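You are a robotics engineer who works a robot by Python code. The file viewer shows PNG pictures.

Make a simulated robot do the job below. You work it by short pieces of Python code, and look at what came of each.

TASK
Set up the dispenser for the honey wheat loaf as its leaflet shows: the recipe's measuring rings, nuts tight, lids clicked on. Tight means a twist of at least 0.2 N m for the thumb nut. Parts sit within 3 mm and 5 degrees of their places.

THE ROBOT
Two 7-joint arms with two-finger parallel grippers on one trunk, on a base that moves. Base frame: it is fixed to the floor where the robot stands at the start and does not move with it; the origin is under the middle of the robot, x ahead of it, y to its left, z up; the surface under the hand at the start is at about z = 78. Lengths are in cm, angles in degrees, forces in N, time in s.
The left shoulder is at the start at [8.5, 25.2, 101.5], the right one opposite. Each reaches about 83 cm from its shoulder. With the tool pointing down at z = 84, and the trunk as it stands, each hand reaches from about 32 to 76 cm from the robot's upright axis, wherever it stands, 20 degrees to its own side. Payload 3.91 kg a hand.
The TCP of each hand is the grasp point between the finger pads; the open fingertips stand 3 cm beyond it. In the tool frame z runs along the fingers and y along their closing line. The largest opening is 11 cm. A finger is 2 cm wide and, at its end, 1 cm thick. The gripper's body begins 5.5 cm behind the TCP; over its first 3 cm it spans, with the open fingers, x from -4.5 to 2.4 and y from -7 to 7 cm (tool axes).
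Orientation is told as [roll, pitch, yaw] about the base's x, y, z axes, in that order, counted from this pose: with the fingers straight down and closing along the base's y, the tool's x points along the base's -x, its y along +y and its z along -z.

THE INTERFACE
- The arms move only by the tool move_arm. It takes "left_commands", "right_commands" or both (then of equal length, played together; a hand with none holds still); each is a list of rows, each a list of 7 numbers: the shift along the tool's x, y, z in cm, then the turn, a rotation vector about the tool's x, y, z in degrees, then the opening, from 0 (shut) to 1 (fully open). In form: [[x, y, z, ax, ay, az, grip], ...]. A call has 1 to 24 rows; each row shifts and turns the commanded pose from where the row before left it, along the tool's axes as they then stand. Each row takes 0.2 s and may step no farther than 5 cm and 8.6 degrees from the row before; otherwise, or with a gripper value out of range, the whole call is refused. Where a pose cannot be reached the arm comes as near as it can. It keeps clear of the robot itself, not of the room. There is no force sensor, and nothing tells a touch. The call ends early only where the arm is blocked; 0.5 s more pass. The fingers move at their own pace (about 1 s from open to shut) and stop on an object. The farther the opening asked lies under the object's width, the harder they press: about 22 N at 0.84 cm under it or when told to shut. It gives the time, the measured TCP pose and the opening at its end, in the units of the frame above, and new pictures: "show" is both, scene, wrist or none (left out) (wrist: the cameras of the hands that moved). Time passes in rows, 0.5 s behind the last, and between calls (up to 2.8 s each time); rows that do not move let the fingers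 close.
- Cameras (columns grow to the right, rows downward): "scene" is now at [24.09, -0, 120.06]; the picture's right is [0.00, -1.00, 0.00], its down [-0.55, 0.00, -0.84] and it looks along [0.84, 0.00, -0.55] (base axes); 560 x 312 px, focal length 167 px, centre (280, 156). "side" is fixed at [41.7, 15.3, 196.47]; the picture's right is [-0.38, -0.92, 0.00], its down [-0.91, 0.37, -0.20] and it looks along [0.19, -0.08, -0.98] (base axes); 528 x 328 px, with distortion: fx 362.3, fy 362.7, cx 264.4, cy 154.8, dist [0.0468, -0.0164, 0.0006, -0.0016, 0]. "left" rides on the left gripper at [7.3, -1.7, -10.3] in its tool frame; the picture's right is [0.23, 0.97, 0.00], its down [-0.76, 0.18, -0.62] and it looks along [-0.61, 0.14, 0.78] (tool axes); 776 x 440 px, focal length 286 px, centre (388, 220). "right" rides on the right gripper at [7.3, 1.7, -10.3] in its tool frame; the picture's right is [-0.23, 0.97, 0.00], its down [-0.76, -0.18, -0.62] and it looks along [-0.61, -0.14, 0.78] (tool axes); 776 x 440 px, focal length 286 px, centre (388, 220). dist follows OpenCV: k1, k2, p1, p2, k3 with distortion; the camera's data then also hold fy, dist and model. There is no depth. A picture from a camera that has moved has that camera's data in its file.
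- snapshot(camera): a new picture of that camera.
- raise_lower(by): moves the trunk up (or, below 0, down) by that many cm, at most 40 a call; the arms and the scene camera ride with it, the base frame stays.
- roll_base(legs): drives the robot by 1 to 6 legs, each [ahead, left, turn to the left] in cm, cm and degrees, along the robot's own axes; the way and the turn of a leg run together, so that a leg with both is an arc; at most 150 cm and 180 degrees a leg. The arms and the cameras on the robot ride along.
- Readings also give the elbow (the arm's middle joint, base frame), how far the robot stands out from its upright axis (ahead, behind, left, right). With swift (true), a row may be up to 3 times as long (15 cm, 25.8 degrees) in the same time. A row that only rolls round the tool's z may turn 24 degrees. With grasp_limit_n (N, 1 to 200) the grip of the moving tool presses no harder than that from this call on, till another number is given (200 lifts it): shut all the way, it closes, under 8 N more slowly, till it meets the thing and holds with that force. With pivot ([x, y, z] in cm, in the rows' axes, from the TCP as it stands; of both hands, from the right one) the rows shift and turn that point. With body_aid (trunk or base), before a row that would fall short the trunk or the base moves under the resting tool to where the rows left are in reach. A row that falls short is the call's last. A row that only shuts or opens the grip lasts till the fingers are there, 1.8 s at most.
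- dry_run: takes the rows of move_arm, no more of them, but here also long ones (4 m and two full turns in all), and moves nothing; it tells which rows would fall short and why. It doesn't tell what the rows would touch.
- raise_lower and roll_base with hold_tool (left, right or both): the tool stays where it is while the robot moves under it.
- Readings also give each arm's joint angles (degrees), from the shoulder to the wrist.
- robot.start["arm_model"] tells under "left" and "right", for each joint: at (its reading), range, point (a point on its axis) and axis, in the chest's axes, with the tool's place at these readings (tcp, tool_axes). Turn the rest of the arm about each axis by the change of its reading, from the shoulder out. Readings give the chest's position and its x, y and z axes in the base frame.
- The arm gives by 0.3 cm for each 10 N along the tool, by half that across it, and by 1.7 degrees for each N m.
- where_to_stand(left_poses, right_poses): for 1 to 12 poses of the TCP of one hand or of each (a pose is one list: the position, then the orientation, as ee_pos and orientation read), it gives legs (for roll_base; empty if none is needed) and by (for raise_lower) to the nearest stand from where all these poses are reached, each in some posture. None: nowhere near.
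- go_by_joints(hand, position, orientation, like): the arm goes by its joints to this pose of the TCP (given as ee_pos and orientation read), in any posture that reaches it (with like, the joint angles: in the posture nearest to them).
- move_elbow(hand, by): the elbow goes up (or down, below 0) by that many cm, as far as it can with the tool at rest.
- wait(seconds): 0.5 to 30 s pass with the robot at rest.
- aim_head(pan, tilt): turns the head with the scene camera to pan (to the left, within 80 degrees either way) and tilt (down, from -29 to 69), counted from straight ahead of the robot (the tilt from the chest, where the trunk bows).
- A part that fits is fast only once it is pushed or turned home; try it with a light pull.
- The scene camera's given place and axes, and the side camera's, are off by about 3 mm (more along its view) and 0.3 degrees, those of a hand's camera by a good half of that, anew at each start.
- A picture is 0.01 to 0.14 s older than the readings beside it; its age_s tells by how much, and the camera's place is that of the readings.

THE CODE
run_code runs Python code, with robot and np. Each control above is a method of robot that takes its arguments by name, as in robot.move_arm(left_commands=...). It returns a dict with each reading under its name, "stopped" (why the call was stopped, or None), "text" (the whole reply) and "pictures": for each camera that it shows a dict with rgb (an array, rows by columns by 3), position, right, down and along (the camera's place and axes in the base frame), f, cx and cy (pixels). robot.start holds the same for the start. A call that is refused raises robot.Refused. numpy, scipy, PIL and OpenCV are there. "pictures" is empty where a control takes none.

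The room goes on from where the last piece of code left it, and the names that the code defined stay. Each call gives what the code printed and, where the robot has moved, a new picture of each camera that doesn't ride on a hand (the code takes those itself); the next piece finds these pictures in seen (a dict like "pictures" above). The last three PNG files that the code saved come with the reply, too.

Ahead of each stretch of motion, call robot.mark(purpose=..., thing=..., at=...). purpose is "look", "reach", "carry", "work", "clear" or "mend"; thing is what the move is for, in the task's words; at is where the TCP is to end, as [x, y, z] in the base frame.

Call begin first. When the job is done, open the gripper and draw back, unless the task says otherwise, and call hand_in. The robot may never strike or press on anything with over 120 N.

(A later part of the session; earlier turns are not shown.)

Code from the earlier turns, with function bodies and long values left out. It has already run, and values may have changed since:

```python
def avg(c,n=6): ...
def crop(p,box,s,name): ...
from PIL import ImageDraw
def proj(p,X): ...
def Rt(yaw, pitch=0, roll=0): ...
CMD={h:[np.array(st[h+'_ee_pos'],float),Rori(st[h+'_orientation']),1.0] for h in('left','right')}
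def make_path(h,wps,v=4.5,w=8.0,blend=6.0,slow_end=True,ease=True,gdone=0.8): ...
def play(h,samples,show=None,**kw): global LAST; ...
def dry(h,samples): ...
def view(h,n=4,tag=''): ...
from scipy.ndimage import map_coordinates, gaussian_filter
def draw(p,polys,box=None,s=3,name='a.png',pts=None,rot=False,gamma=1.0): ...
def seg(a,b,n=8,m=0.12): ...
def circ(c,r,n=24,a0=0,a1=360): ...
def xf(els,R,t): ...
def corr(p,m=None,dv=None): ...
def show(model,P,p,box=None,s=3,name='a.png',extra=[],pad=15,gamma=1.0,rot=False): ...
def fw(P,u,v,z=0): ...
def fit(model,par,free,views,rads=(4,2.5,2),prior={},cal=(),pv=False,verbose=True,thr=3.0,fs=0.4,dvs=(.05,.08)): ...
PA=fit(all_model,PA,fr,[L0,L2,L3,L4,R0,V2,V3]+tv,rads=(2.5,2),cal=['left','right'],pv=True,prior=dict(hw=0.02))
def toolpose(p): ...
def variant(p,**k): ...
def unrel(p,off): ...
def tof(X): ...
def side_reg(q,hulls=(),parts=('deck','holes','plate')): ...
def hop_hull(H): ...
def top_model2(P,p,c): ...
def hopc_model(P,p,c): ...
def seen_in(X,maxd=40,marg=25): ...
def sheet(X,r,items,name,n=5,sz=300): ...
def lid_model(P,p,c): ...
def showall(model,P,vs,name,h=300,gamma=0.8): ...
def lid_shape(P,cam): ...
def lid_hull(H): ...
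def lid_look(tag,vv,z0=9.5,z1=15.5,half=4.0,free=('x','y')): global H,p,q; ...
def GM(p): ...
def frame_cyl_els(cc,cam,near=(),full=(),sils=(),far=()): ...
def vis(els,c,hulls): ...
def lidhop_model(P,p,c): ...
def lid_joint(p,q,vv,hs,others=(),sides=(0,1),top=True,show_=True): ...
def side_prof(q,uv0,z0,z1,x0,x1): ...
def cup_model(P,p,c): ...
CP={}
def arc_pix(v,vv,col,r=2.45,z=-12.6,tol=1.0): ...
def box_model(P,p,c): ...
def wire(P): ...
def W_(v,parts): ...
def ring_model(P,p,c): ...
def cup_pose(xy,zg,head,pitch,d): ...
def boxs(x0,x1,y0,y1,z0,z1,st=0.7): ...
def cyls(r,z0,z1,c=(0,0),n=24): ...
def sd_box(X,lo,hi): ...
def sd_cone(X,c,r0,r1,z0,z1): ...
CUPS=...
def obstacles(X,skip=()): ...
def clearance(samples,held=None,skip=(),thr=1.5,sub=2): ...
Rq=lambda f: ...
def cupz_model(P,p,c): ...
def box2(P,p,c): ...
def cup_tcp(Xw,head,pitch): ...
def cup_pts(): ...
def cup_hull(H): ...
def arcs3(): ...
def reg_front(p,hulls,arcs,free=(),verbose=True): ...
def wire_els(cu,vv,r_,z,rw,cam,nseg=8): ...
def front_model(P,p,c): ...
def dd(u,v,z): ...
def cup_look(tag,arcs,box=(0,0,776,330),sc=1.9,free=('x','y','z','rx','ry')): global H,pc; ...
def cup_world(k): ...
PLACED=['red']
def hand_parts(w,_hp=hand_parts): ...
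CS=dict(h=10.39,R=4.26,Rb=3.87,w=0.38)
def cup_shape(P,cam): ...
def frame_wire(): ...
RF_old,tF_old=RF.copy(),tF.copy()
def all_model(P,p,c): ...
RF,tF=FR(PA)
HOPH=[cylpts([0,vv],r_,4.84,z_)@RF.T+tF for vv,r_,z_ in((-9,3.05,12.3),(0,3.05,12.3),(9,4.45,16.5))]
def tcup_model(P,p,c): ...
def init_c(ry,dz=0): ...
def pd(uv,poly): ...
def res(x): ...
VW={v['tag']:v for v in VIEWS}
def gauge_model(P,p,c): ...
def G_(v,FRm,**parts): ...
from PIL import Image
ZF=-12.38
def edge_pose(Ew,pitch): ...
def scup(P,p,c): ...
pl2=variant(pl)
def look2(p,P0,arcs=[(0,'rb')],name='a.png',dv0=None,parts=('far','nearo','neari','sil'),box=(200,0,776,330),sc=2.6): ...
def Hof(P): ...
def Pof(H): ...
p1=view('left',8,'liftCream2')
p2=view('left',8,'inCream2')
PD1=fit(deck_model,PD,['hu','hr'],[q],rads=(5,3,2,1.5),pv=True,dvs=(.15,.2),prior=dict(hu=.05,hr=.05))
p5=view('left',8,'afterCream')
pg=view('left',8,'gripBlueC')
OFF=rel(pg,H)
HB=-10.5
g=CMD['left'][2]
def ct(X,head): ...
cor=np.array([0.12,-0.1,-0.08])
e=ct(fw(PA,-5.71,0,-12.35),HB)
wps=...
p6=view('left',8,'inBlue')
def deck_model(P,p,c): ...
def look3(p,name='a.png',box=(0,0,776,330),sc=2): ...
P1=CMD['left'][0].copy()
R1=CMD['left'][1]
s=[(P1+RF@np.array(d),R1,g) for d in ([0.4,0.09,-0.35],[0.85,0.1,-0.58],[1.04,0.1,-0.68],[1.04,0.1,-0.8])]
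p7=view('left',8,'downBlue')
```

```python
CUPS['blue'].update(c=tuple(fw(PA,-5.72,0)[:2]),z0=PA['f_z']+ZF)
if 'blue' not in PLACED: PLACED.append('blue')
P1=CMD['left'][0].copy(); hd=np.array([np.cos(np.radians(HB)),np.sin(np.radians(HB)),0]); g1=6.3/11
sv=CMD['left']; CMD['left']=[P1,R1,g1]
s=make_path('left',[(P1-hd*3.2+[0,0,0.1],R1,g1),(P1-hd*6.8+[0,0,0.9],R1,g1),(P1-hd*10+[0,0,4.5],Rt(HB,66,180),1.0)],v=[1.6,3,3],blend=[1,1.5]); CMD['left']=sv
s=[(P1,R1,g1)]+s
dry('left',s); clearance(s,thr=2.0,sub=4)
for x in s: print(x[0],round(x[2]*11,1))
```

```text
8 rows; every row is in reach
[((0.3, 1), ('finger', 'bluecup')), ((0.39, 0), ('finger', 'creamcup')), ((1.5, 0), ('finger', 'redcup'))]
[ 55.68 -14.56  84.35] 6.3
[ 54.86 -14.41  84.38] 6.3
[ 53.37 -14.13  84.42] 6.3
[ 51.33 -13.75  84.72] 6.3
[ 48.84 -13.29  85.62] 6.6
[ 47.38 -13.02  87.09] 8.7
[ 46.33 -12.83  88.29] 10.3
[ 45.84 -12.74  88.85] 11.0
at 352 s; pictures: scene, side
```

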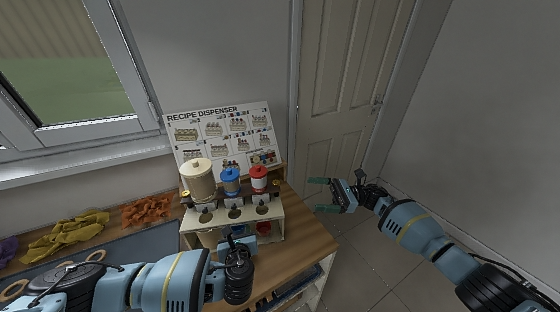

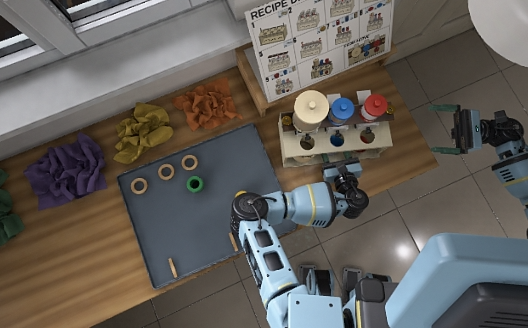

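```python
sv=CMD['left']; CMD['left']=[P1,R1,g1]
s=make_path('left',[(P1-hd*3.2+[0,0,0.1],R1,g1),(P1-hd*7.8+[0,0,1.2],R1,g1),(P1-hd*10.5+[0,0,5],Rt(HB,66,180),1.0)],v=[1.6,3,3],blend=[1,1.5]); CMD['left']=sv
s=[(P1,R1,g1)]+s
robot.mark(purpose='clear',thing='blue cup',at=s[-1][0].round(1).tolist()); play('left',s)
pf=view('left',10,'final1'); pfr=view('right',10,'final1R')
crop(pf,(0,0,776,440),2,'a.png'); crop(pfr,(300,0,620,280),4,'b.png')
```

```text
t=354.8 left pos [ 45.28 -12.51  89.41] ori [-0.5, 66.2, 168.6] w 11.04 | err [-0.07  0.13  0.06] [ 0.16 -0.23 -0.44] | q [73.7, 28.1, -95.9, 128.2, -17.3, -115.5, -81.6] stopped None
at 355 s; pictures: scene, side, a.png, b.png
```

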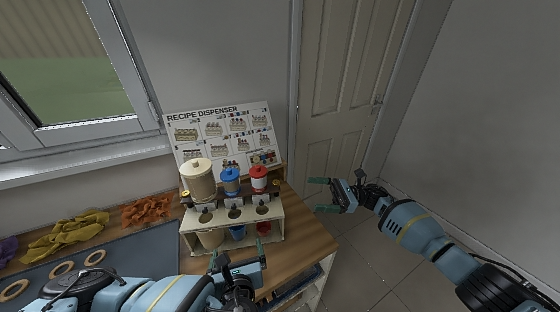

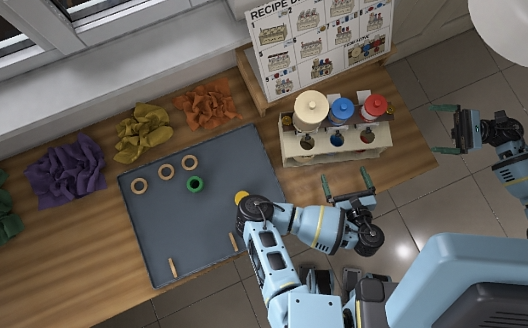

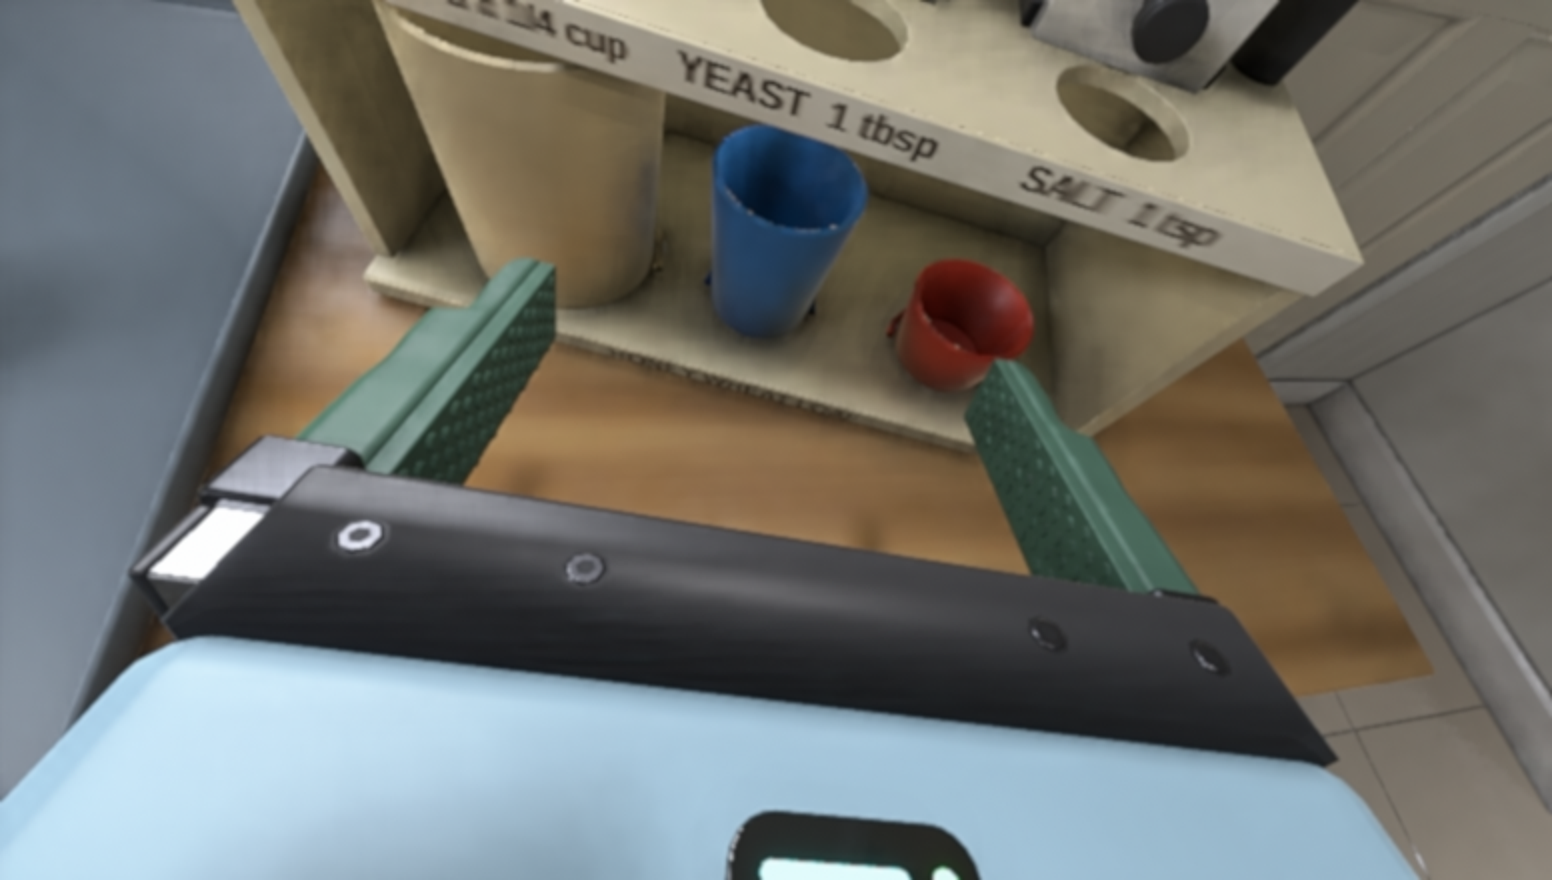

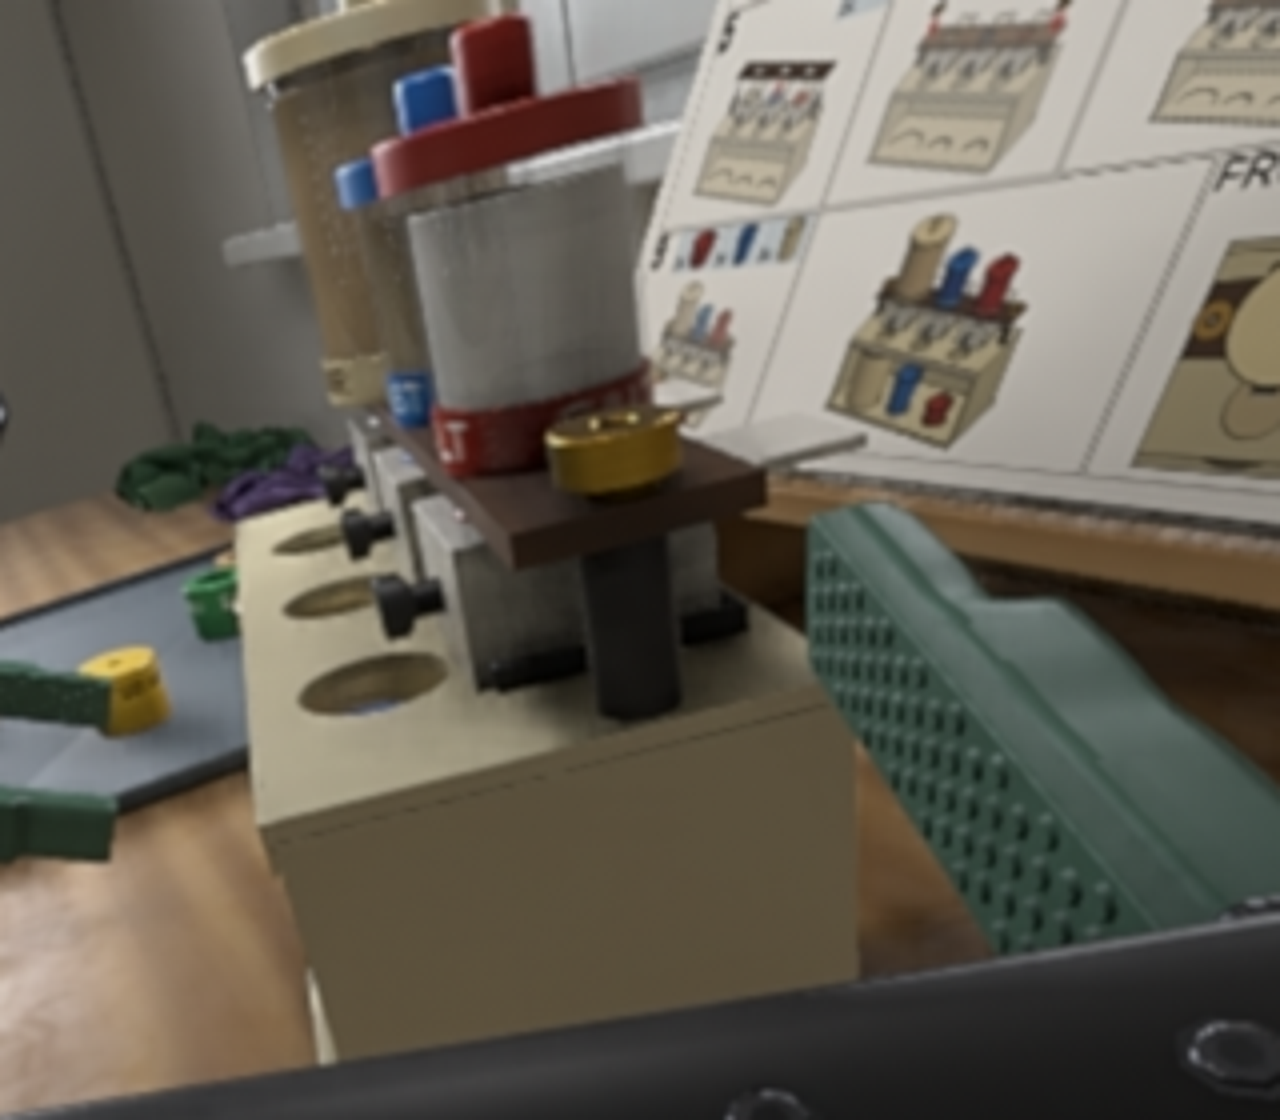

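```python
q=variant(pf); q['dv']=np.array([-.05,0,-.15,0,0,0]); q['mask']=GM(pf)
def fin_model(P,p,c):
    e=[seg([-9.32,-15.8,P['zs']],[-9.32,4,P['zs']],60,0.01),seg([-9.32,-15.8,0],[-9.32,4,0],60,0.01),seg([-9.32,-16,-0.1],[-9.32,-16,-1.3],8,0.1),seg([-9.3,-16,0],[-3,-16,0],14,0.05),
       seg([P['uw'],16,-11.5],[P['uw'],16,-4],20,0.02),seg([P['uw'],-16,-11.5],[P['uw'],-16,-3],20,0.02),seg([-10.25,-10,-12.45],[-10.25,5,-12.45],30,0.02)]
    for vv in (0,-9): e+=[circ([P['hu'],vv,0],P['hr'],36,80,280)]
    return xf(e,RF,tF)
fit(fin_model,PD1,[],[q],rads=(5,3,2,1.5),pv=True,dvs=(.15,.2)); pf['dv']=q['dv'].copy()
ex=[]
for k,v0,dm,parts in (('cream',9,dict(h=10.52,R=4.24,Rb=3.83,w=.33),('nearo','bot','sil')),('blue',0,dict(h=6.84,R=2.95,Rb=2.3,w=.33),('far','neari','bot','sil')),('red',-9,dict(h=3.49,R=2.8,Rb=2.16,w=.3),('far','bot','sil'))):
    v=W_(pf,parts); v['mask']=GM(pf); print(k)
    Q2=fit(scup,dict(u=-5.71,v=v0,z0=-12.36,rx=0,ry=0,**dm),['u','v','rx','ry'],[v],rads=(3,2,1.5),prior=dict(rx=1,ry=1)); ex+=[e[0] for e in scup(Q2,v,corr(v))]
show(fin_model,PD1,q,(100,0,700,250),2.6,'a.png',extra=ex)
print(HOPH); print({k:round(float(x),2) for k,x in PA.items()})
print([k for k in VW][-30:])
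```

```text
res [('final1', 274, 0.23)]
  dv [[-0.12, -0.01, -0.15, 0.0, -0.13, -0.12]]
cream
u=-5.67(0.03) v=9.12(0.02) rx=0.19(0.15) ry=0.18(0.13)
  res [('final1', 55, 0.14)]
blue
u=-5.69(0.02) v=-0.01(0.02) rx=-0.27(0.26) ry=0.41(0.20)
  res [('final1', 96, 0.21)]
red
u=-5.92(0.02) v=-9.06(0.03) rx=-0.14(0.63) ry=0.11(0.80)
  res [('final1', 61, 0.24)]
[array([[ 62.96, -25.92,  96.42],
       [ 63.08, -25.13,  96.42],
       [ 62.99, -24.34,  96.42],
       [ 62.7 , -23.6 ,  96.42],
       [ 62.23, -22.96,  96.42],
       [ 61.61, -22.46,  96.42],
       [ 60.88, -22.14,  96.42],
       [ 60.09, -22.02,  96.42],
       [ 59.3 , -22.11,  96.42],
       [ 58.56, -22.4 ,  96.42],
       [ 57.92, -22.87,  96.42],
       [ 57.42, -23.49,  96.42],
       [ 57.1 , -24.22,  96.42],
       [ 56.98, -25.01,  96.42],
       [ 57.07, -25.8 ,  96.42],
       [ 57.36, -26.54,  96.42],
       [ 57.83, -27.18,  96.42],
       [ 58.45, -27.68,  96.42],
       [ 59.18, -28.  ,  96.42],
       [ 59.97, -28.12,  96.42],
       [ 60.76, -28.03,  96.42],
       [ 61.5 , -27.74,  96.42],
       [ 62.14, -27.27,  96.42],
       [ 62.64, -26.65,  96.42],
       [ 62.96, -25.92, 103.88],
       [ 63.08, -25.13, 103.88],
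       [ 62.99, -24.34, 103.88],
       [ 62.7 , -23.6 , 103.88],
       [ 62.23, -22.96, 103.88],
       [ 61.61, -22.46, 103.88],
       [ 60.88, -22.14, 103.88],
       [ 60.09, -22.02, 103.88],
       [ 59.3 , -22.11, 103.88],
       [ 58.56, -22.4 , 103.88],
       [ 57.92, -22.87, 103.88],
       [ 57.42, -23.49, 103.88],
       [ 57.1 , -24.22, 103.88],
       [ 56.98, -25.01, 103.88],
       [ 57.07, -25.8 , 103.88],
       [ 57.36, -26.54, 103.88],
       [ 57.83, -27.18, 103.88],
       [ 58.45, -27.68, 103.88],
       [ 59.18, -28.  , 103.88],
       [ 59.97, -28.12, 103.88],
       [ 60.76, -28.03, 103.88],
       [ 61.5 , -27.74, 103.88],
       [ 62.14, -27.27, 103.88],
       [ 62.64, -26.65, 103.88]]), array([[ 65.46, -17.27,  96.42],
       [ 65.58, -16.48,  96.42],
       [ 65.49, -15.69,  96.42],
       [ 65.2 , -14.95,  96.42],
       [ 64.73, -14.31,  96.42],
       [ 64.1 , -13.81,  96.42],
       [ 63.37, -13.49,  96.42],
       [ 62.59, -13.37,  96.42],
       [ 61.8 , -13.46,  96.42],
       [ 61.05, -13.75,  96.42],
       [ 60.41, -14.23,  96.42],
       [ 59.92, -14.85,  96.42],
       [ 59.6 , -15.58,  96.42],
       [ 59.48, -16.36,  96.42],
       [ 59.57, -17.16,  96.42],
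       [ 59.86, -17.9 ,  96.42],
       [ 60.33, -18.54,  96.42],
       [ 60.95, -19.04,  96.42],
       [ 61.68, -19.35,  96.42],
       [ 62.47, -19.47,  96.42],
       [ 63.26, -19.38,  96.42],
       [ 64.  , -19.09,  96.42],
       [ 64.64, -18.62,  96.42],
       [ 65.14, -18.  ,  96.42],
       [ 65.46, -17.27, 103.88],
       [ 65.58, -16.48, 103.88],
       [ 65.49, -15.69, 103.88],
       [ 65.2 , -14.95, 103.88],
       [ 64.73, -14.31, 103.88],
       [ 64.1 , -13.81, 103.88],
       [ 63.37, -13.49, 103.88],
       [ 62.59, -13.37, 103.88],
       [ 61.8 , -13.46, 103.88],
       [ 61.05, -13.75, 103.88],
       [ 60.41, -14.23, 103.88],
       [ 59.92, -14.85, 103.88],
       [ 59.6 , -15.58, 103.88],
       [ 59.48, -16.36, 103.88],
       [ 59.57, -17.16, 103.88],
       [ 59.86, -17.9 , 103.88],
       [ 60.33, -18.54, 103.88],
       [ 60.95, -19.04, 103.88],
       [ 61.68, -19.35, 103.88],
       [ 62.47, -19.47, 103.88],
       [ 63.26, -19.38, 103.88],
       [ 64.  , -19.09, 103.88],
       [ 64.64, -18.62, 103.88],
       [ 65.14, -18.  , 103.88]]), array([[ 69.3 ,  -9.01,  96.42],
       [ 69.47,  -7.86,  96.42],
       [ 69.34,  -6.71,  96.42],
       [ 68.92,  -5.63,  96.42],
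       [ 68.23,  -4.69,  96.42],
       [ 67.32,  -3.97,  96.42],
       [ 66.26,  -3.5 ,  96.42],
       [ 65.11,  -3.33,  96.42],
       [ 63.96,  -3.46,  96.42],
       [ 62.87,  -3.88,  96.42],
       [ 61.94,  -4.57,  96.42],
       [ 61.21,  -5.48,  96.42],
       [ 60.75,  -6.54,  96.42],
       [ 60.58,  -7.69,  96.42],
       [ 60.7 ,  -8.85,  96.42],
       [ 61.13,  -9.93,  96.42],
       [ 61.82, -10.86,  96.42],
       [ 62.73, -11.59,  96.42],
       [ 63.79, -12.05,  96.42],
       [ 64.94, -12.23,  96.42],
       [ 66.09, -12.1 ,  96.42],
       [ 67.17, -11.67,  96.42],
       [ 68.11, -10.98,  96.42],
       [ 68.83, -10.08,  96.42],
       [ 69.3 ,  -9.01, 108.08],
       [ 69.47,  -7.86, 108.08],
       [ 69.34,  -6.71, 108.08],
       [ 68.92,  -5.63, 108.08],
       [ 68.23,  -4.69, 108.08],
       [ 67.32,  -3.97, 108.08],
       [ 66.26,  -3.5 , 108.08],
       [ 65.11,  -3.33, 108.08],
       [ 63.96,  -3.46, 108.08],
       [ 62.87,  -3.88, 108.08],
       [ 61.94,  -4.57, 108.08],
       [ 61.21,  -5.48, 108.08],
       [ 60.75,  -6.54, 108.08],
       [ 60.58,  -7.69, 108.08],
       [ 60.7 ,  -8.85, 108.08],
       [ 61.13,  -9.93, 108.08],
       [ 61.82, -10.86, 108.08],
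       [ 62.73, -11.59, 108.08],
       [ 63.79, -12.05, 108.08],
       [ 64.94, -12.23, 108.08],
       [ 66.09, -12.1 , 108.08],
       [ 67.17, -11.67, 108.08],
       [ 68.11, -10.98, 108.08],
       [ 68.83, -10.08, 108.08]])]
{'s_hw': 2.93, 's_f': 3.23, 's_b': 3.21, 's_r': 2.53, 's_tw': 2.04, 's_tl': 7.55, 's_z': 82.21, 'sA_x': 50.8, 'sA_y': 33.33, 'sA_a': 0.12, 'sB_x': 50.79, 'sB_y': 40.93, 'sB_a': -0.0, 'sC_x': 50.77, 'sC_y': 48.54, 'sC_a': -0.06, 'r_z': 82.41, 'r_R': 2.5, 'rred_x': 48.08, 'rred_y': 25.05, 'rred_r': 0.55, 'rblue_x': 41.41, 'rblue_y': 16.02, 'rblue_r': 0.98, 'rcream_x': 41.45, 'rcream_y': 9.53, 'rcream_r': 2.28, 'ryel_x': 52.38, 'ryel_y': 17.86, 'ryel_r': 0.36, 'rgreen_x': 62.55, 'rgreen_y': 30.06, 'rgreen_r': 1.42, 'pitch': 9.0, 'p_r': 1.61, 'p_a': 0.14, 'p_x': 41.34, 'p_y': 35.52, 'p_z': 80.0, 'p_sv': 14.81, 'p_sr': 0.39, 'p_hw': 2.7, 'p_hl': 16.0, 't_z': 78.48, 'f_x': 62.53, 'f_y': -16.42, 'f_z': 91.58, 'f_a': -16.11, 'd_hl': 16.0, 'd_f': -9.35, 'd_b': 4.54, 'h_u': -5.7, 'h_r': 2.18, 'g_in': 3.0, 'g_out': 3.29, 'g_h': 0.75, 'g_f': -2.79, 'g_b': 3.35, 'st_u': 0.0, 'st_v': 14.79, 'st_r': 0.37, 'dw': 0.08, 'hw': 0.97, 's_h': 3.85, 'r_h': 3.89, 'r_in': 2.15, 'spR': 0.96, 'sph': 4.08, 'spr': 0.4, 'st_h': 6.05, 'R2': 0.95, 'dh': 0.05, 'p_t': 0.76, 'nR': 1.38, 'nh': 1.0}
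['onBlueLR', 'dnBlueL', 'dnBlueLR', 'pullBlueL', 'pullBlueLR', 'gripCreamL', 'blueLidOnR', 'hovCreamL', 'hovCreamLR', 'onCreamL', 'onCreamLR', 'onCreamLR2', 'onCreamL2', 'onCreamL2R', 'dnCreamL', 'dnCreamLR', 'pullCreamL', 'pullCreamLR', 'relCreamLR', 'preRedC', 'gripRedC', 'hovRedC', 'dnRedC', 'relRedC', 'preCreamC', 'gripCreamC', 'frontCreamC', 'inCreamC', 'mishapR', 'mishapL']
at 355 s; pictures: a.png
```

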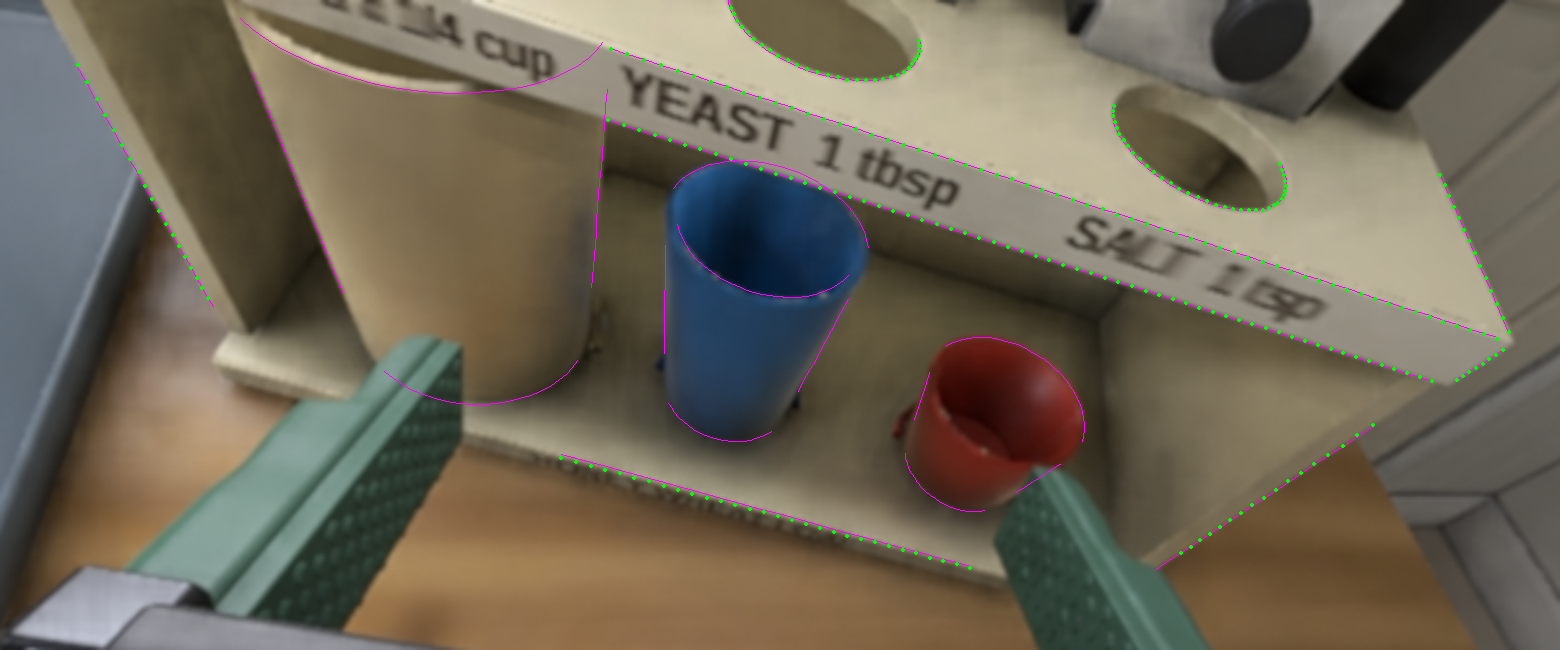

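```python
vs=[]
for p,parts in ((pl2,('far','bot','sil')),(pg if False else p1,('far','bot','sil')),(p2,('far','bot','sil')),(p5,('far','bot','sil')),(p6,('far',)),(p7,('far',)),(pf,('far','bot','sil'))):
    v=W_(p,parts); v['mask']=GM(p); vs.append(v)
PR0=dict(u=-5.85,v=-9.05,z0=-12.37,rx=0,ry=0,h=3.49,R=2.8,Rb=2.2,w=.3)
PR=fit(scup,PR0,['u','v','h','R','Rb'],vs,rads=(3,2,1.5))
PRz=fit(scup,PR,['u','v','h','R','Rb','z0'],vs,rads=(2,1.5))
for v in vs:
    if len(v['parts'])>1: fit(scup,PR,['u','v'],[v],rads=(2,1.5))
def W2(p): return wire_els(-5.71,-9,2.54,-12.19,0.17,RF.T@(corr(p)['position']-tF))
ims=[]
for v in (vs[3],vs[6],vs[1]):
    c=corr(v); uv=proj(c,fw(PA,-5.7,-9,-11)[None])[0]; box=(int(uv[0]-60),int(uv[1]-55),int(uv[0]+70),int(uv[1]+55))
    ims.append(draw(c,[e[0] for e in scup(PR,v,c)]+[e[0] for e in xf(W2(v),RF,tF)][-2:]+[e[0] for e in xf(W2(v),RF,tF)][:2],box,5,None,gamma=0.65))
W=sum(i.width for i in ims); im=Image.new('RGB',(W,ims[0].height)); x=0
for i in ims: im.paste(i,(x,0)); x+=i.width
im.save('a.png')
print(CP['red'])
```

```text
u=-5.90(0.02) v=-8.98(0.02) h=3.61(0.01) R=2.76(0.01) Rb=2.19(0.02)
  res [('mend2', 60, 0.89), ('liftCream2', 70, 0.42), ('inCream2', 68, 0.41), ('afterCream', 79, 0.69), ('inBlue', 26, 0.71), ('downBlue', 24, 0.82), ('final1', 60, 0.51)]
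u=-5.93(0.02) v=-8.96(0.02) h=3.35(0.02) R=2.73(0.01) Rb=2.30(0.02) z0=-12.07(0.02)
  res [('mend2', 71, 0.79), ('liftCream2', 74, 0.49), ('inCream2', 75, 0.35), ('afterCream', 80, 0.41), ('inBlue', 29, 0.92), ('downBlue', 26, 0.94), ('final1', 62, 0.48)]
u=-5.81(0.02) v=-8.96(0.02)
  res [('mend2', 64, 0.46)]
u=-5.93(0.02) v=-8.93(0.02)
  res [('liftCream2', 76, 0.46)]
u=-5.92(0.02) v=-8.98(0.02)
  res [('inCream2', 72, 0.38)]
u=-5.99(0.02) v=-8.97(0.02)
  res [('afterCream', 73, 0.48)]
u=-5.98(0.02) v=-9.01(0.01)
  res [('final1', 63, 0.42)]
{'x': np.float64(60.42014777631272), 'y': np.float64(9.360273555013729), 'zt': np.float64(81.90556382762466), 'R': np.float64(2.8021513048995503), 'Rb': np.float64(2.1624143414865977), 'w': np.float64(0.26916806571807067)}
at 355 s; pictures: a.png
```

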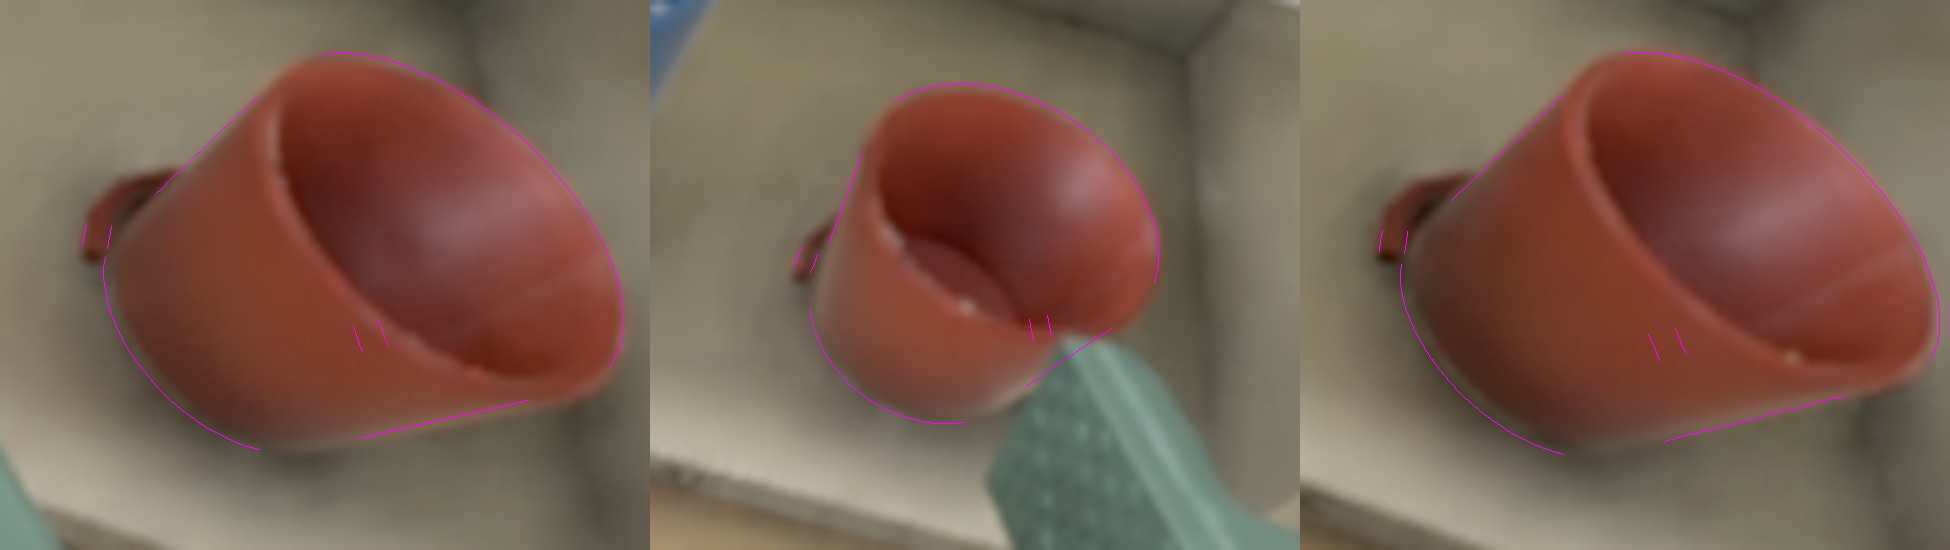

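```python
def floorrect(p,uv0,z,half=3.6,sc=70,Rt_=None,circs=(),mode='red'):
    c=corr(p); R,t=Rt_ or (RF,tF); n=int(2*half*sc); a=np.linspace(half,-half,n)
    U,V=np.meshgrid(uv0[0]+a,uv0[1]+a,indexing='ij'); X=np.stack([U,V,z+0*U],-1).reshape(-1,3)@R.T+t
    uv=proj(c,X)-0.5
    im=np.stack([map_coordinates(p['rgb'][...,k].astype(float),[uv[:,1],uv[:,0]],order=3) for k in range(3)],-1).reshape(n,n,3)
    if mode=='red':
        r=np.log((im[...,0]+3)/(im[...,1]+3).clip(1)); im=np.repeat((255*np.clip(r/1.2,0,1))[...,None],3,2)
    else: im=255*np.clip(im*1.5/255,0,1)**0.65
    im=Image.fromarray(im.astype(np.uint8)); d=ImageDraw.Draw(im)
    for (cu,cv,r_,col) in circs:
        for ang in np.radians(np.arange(0,360,4)):
            x=(half-(cv-uv0[1]+r_*np.sin(ang)))*sc; y=(half-(cu-uv0[0]+r_*np.cos(ang)))*sc; d.ellipse([x-1,y-1,x+1,y+1],fill=col)
    d.line([0,n/2,n,n/2],fill=(0,160,255)); d.line([n/2,0,n/2,n],fill=(0,160,255)); return im
def grid(rows,name):
    W=max(sum(i.width for i in r) for r in rows); Hh=sum(r[0].height for r in rows); im=Image.new('RGB',(W,Hh)); y=0
    for r in rows:
        x=0
        for i in r: im.paste(i,(x,y)); x+=i.width
        y+=r[0].height
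    im.save(name)
cs=[(-5.71,-9,2.2,(0,255,0))]
grid([[floorrect(p,(-5.71,-9),-12.3,circs=cs,mode=m) for p in (pf,p5,p1)] for m in ('red','rgb')],'a.png')
for t in ('relRedC','frontCreamC','dnRedC'): print(t,VW[t].get('dv'),VW[t]['tcp'])
old=(RF_old,tF_old)
grid([[floorrect(VW[t],(-5.71,-9),-12.3,circs=cs,mode=m,Rt_=old) for t in ('relRedC','dnRedC','frontCreamC')] for m in ('red','rgb')],'b.png')
```

```text
relRedC [-0.17  0.02 -0.11 -0.22  0.33  0.18] [ 52.64 -23.21  82.86]
frontCreamC [-0.15 -0.02 -0.21  0.01 -0.01 -0.09] [48.14 -3.75 84.36]
dnRedC [-0.25  0.03 -0.17 -0.19  0.27  0.31] [ 52.5  -23.2   82.91]
at 355 s; pictures: a.png, b.png
```

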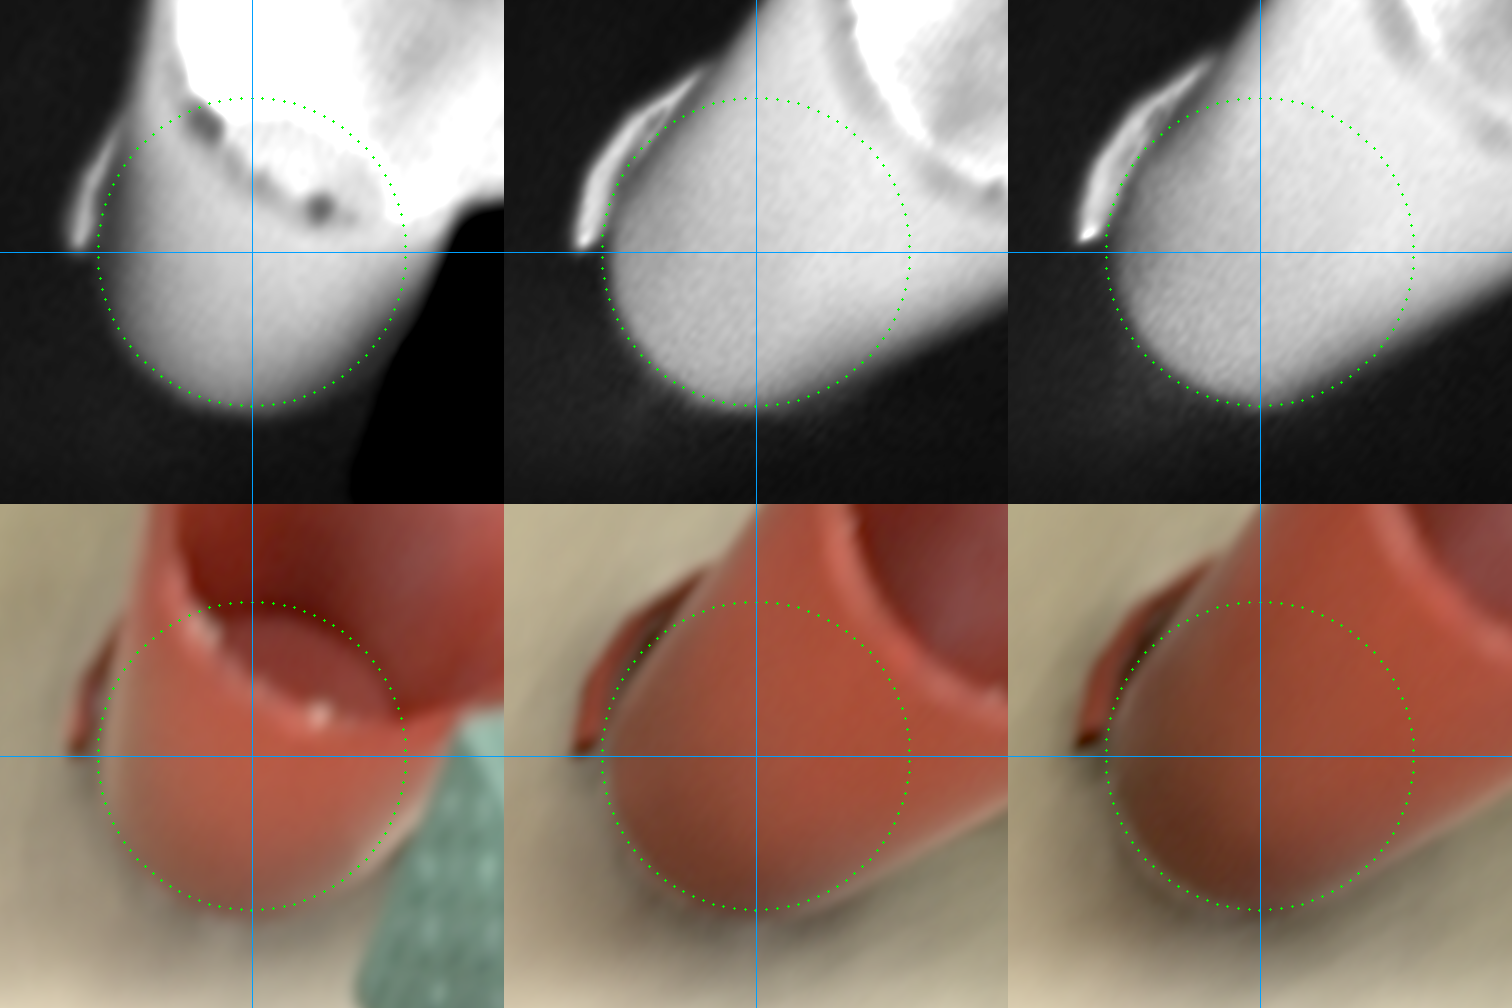

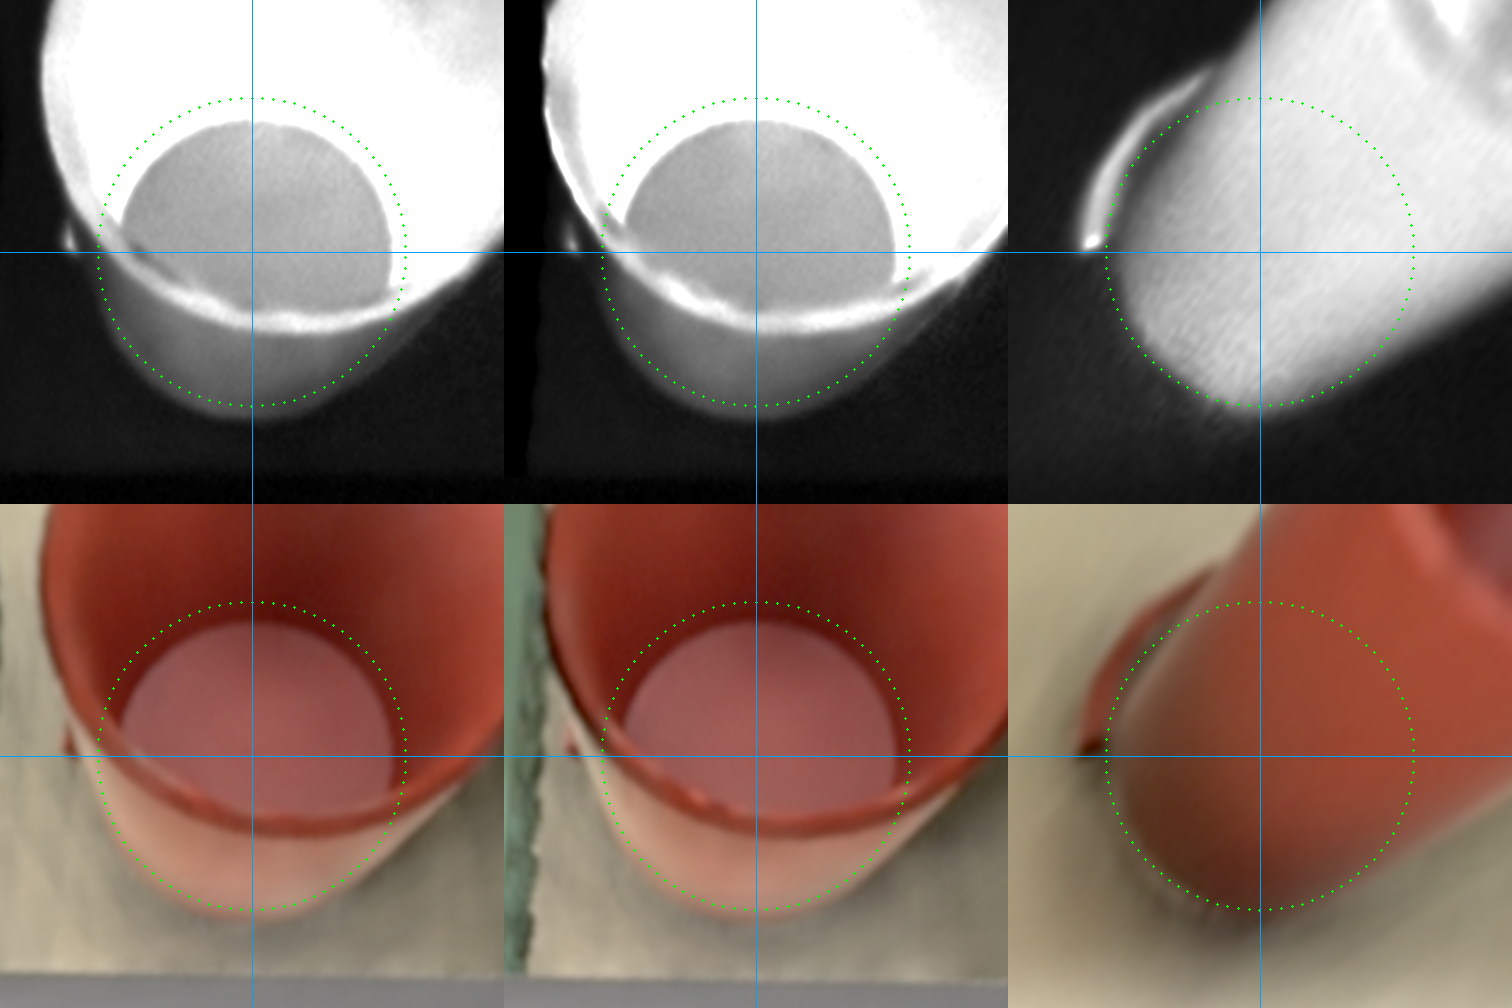

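```python
side_reg(pfr,HOPH); print(pfr['dv'])
def planerect(p,Rt_,origin,e1,e2,w,h,sc=60,gain=1.3):
    c=corr(p); R,t=Rt_; a=np.linspace(0,w,int(w*sc)); b=np.linspace(0,h,int(h*sc))
    X=(np.array(origin,float)+a[None,:,None]*np.array(e1,float)+b[:,None,None]*np.array(e2,float)).reshape(-1,3)@R.T+t
    uv=proj(c,X)-0.5
    im=np.stack([map_coordinates(p['rgb'][...,k].astype(float),[uv[:,1],uv[:,0]],order=3) for k in range(3)],-1).reshape(len(b),len(a),3)
    im=Image.fromarray((255*np.clip(im*gain/255,0,1)**0.8).astype(np.uint8)); d=ImageDraw.Draw(im)
    for x in np.arange(0,w,1.0):
        for y in np.arange(0,h,1.0): d.point([(x*sc,y*sc),(x*sc+1,y*sc),(x*sc,y*sc+1),(x*sc+1,y*sc+1)],fill=(0,255,0))
    return im
pre_=VW['relCreamLR']; print(pre_.get('dv'))
grid([[planerect(p,fr,(-7,-9,19),(1,0,0),(0,0,-1),16,21,48) for p,fr in ((pre_,old),(pfr,(RF,tF)))]],'a.png')
po=avg('side',12); po['hand']='side'
draw(corr(po),frame_wire(),(270,75,405,185),10,'b.png')
sc_=avg('scene',12); crop(sc_,(165,140,300,265),9,'c.png')
```

```text
[-0.06 -0.02 -0.02 -0.05  0.06 -0.  ]
[-0.13  0.1   0.09 -0.12  0.12  0.06]
at 355 s; pictures: a.png, b.png, c.png
```

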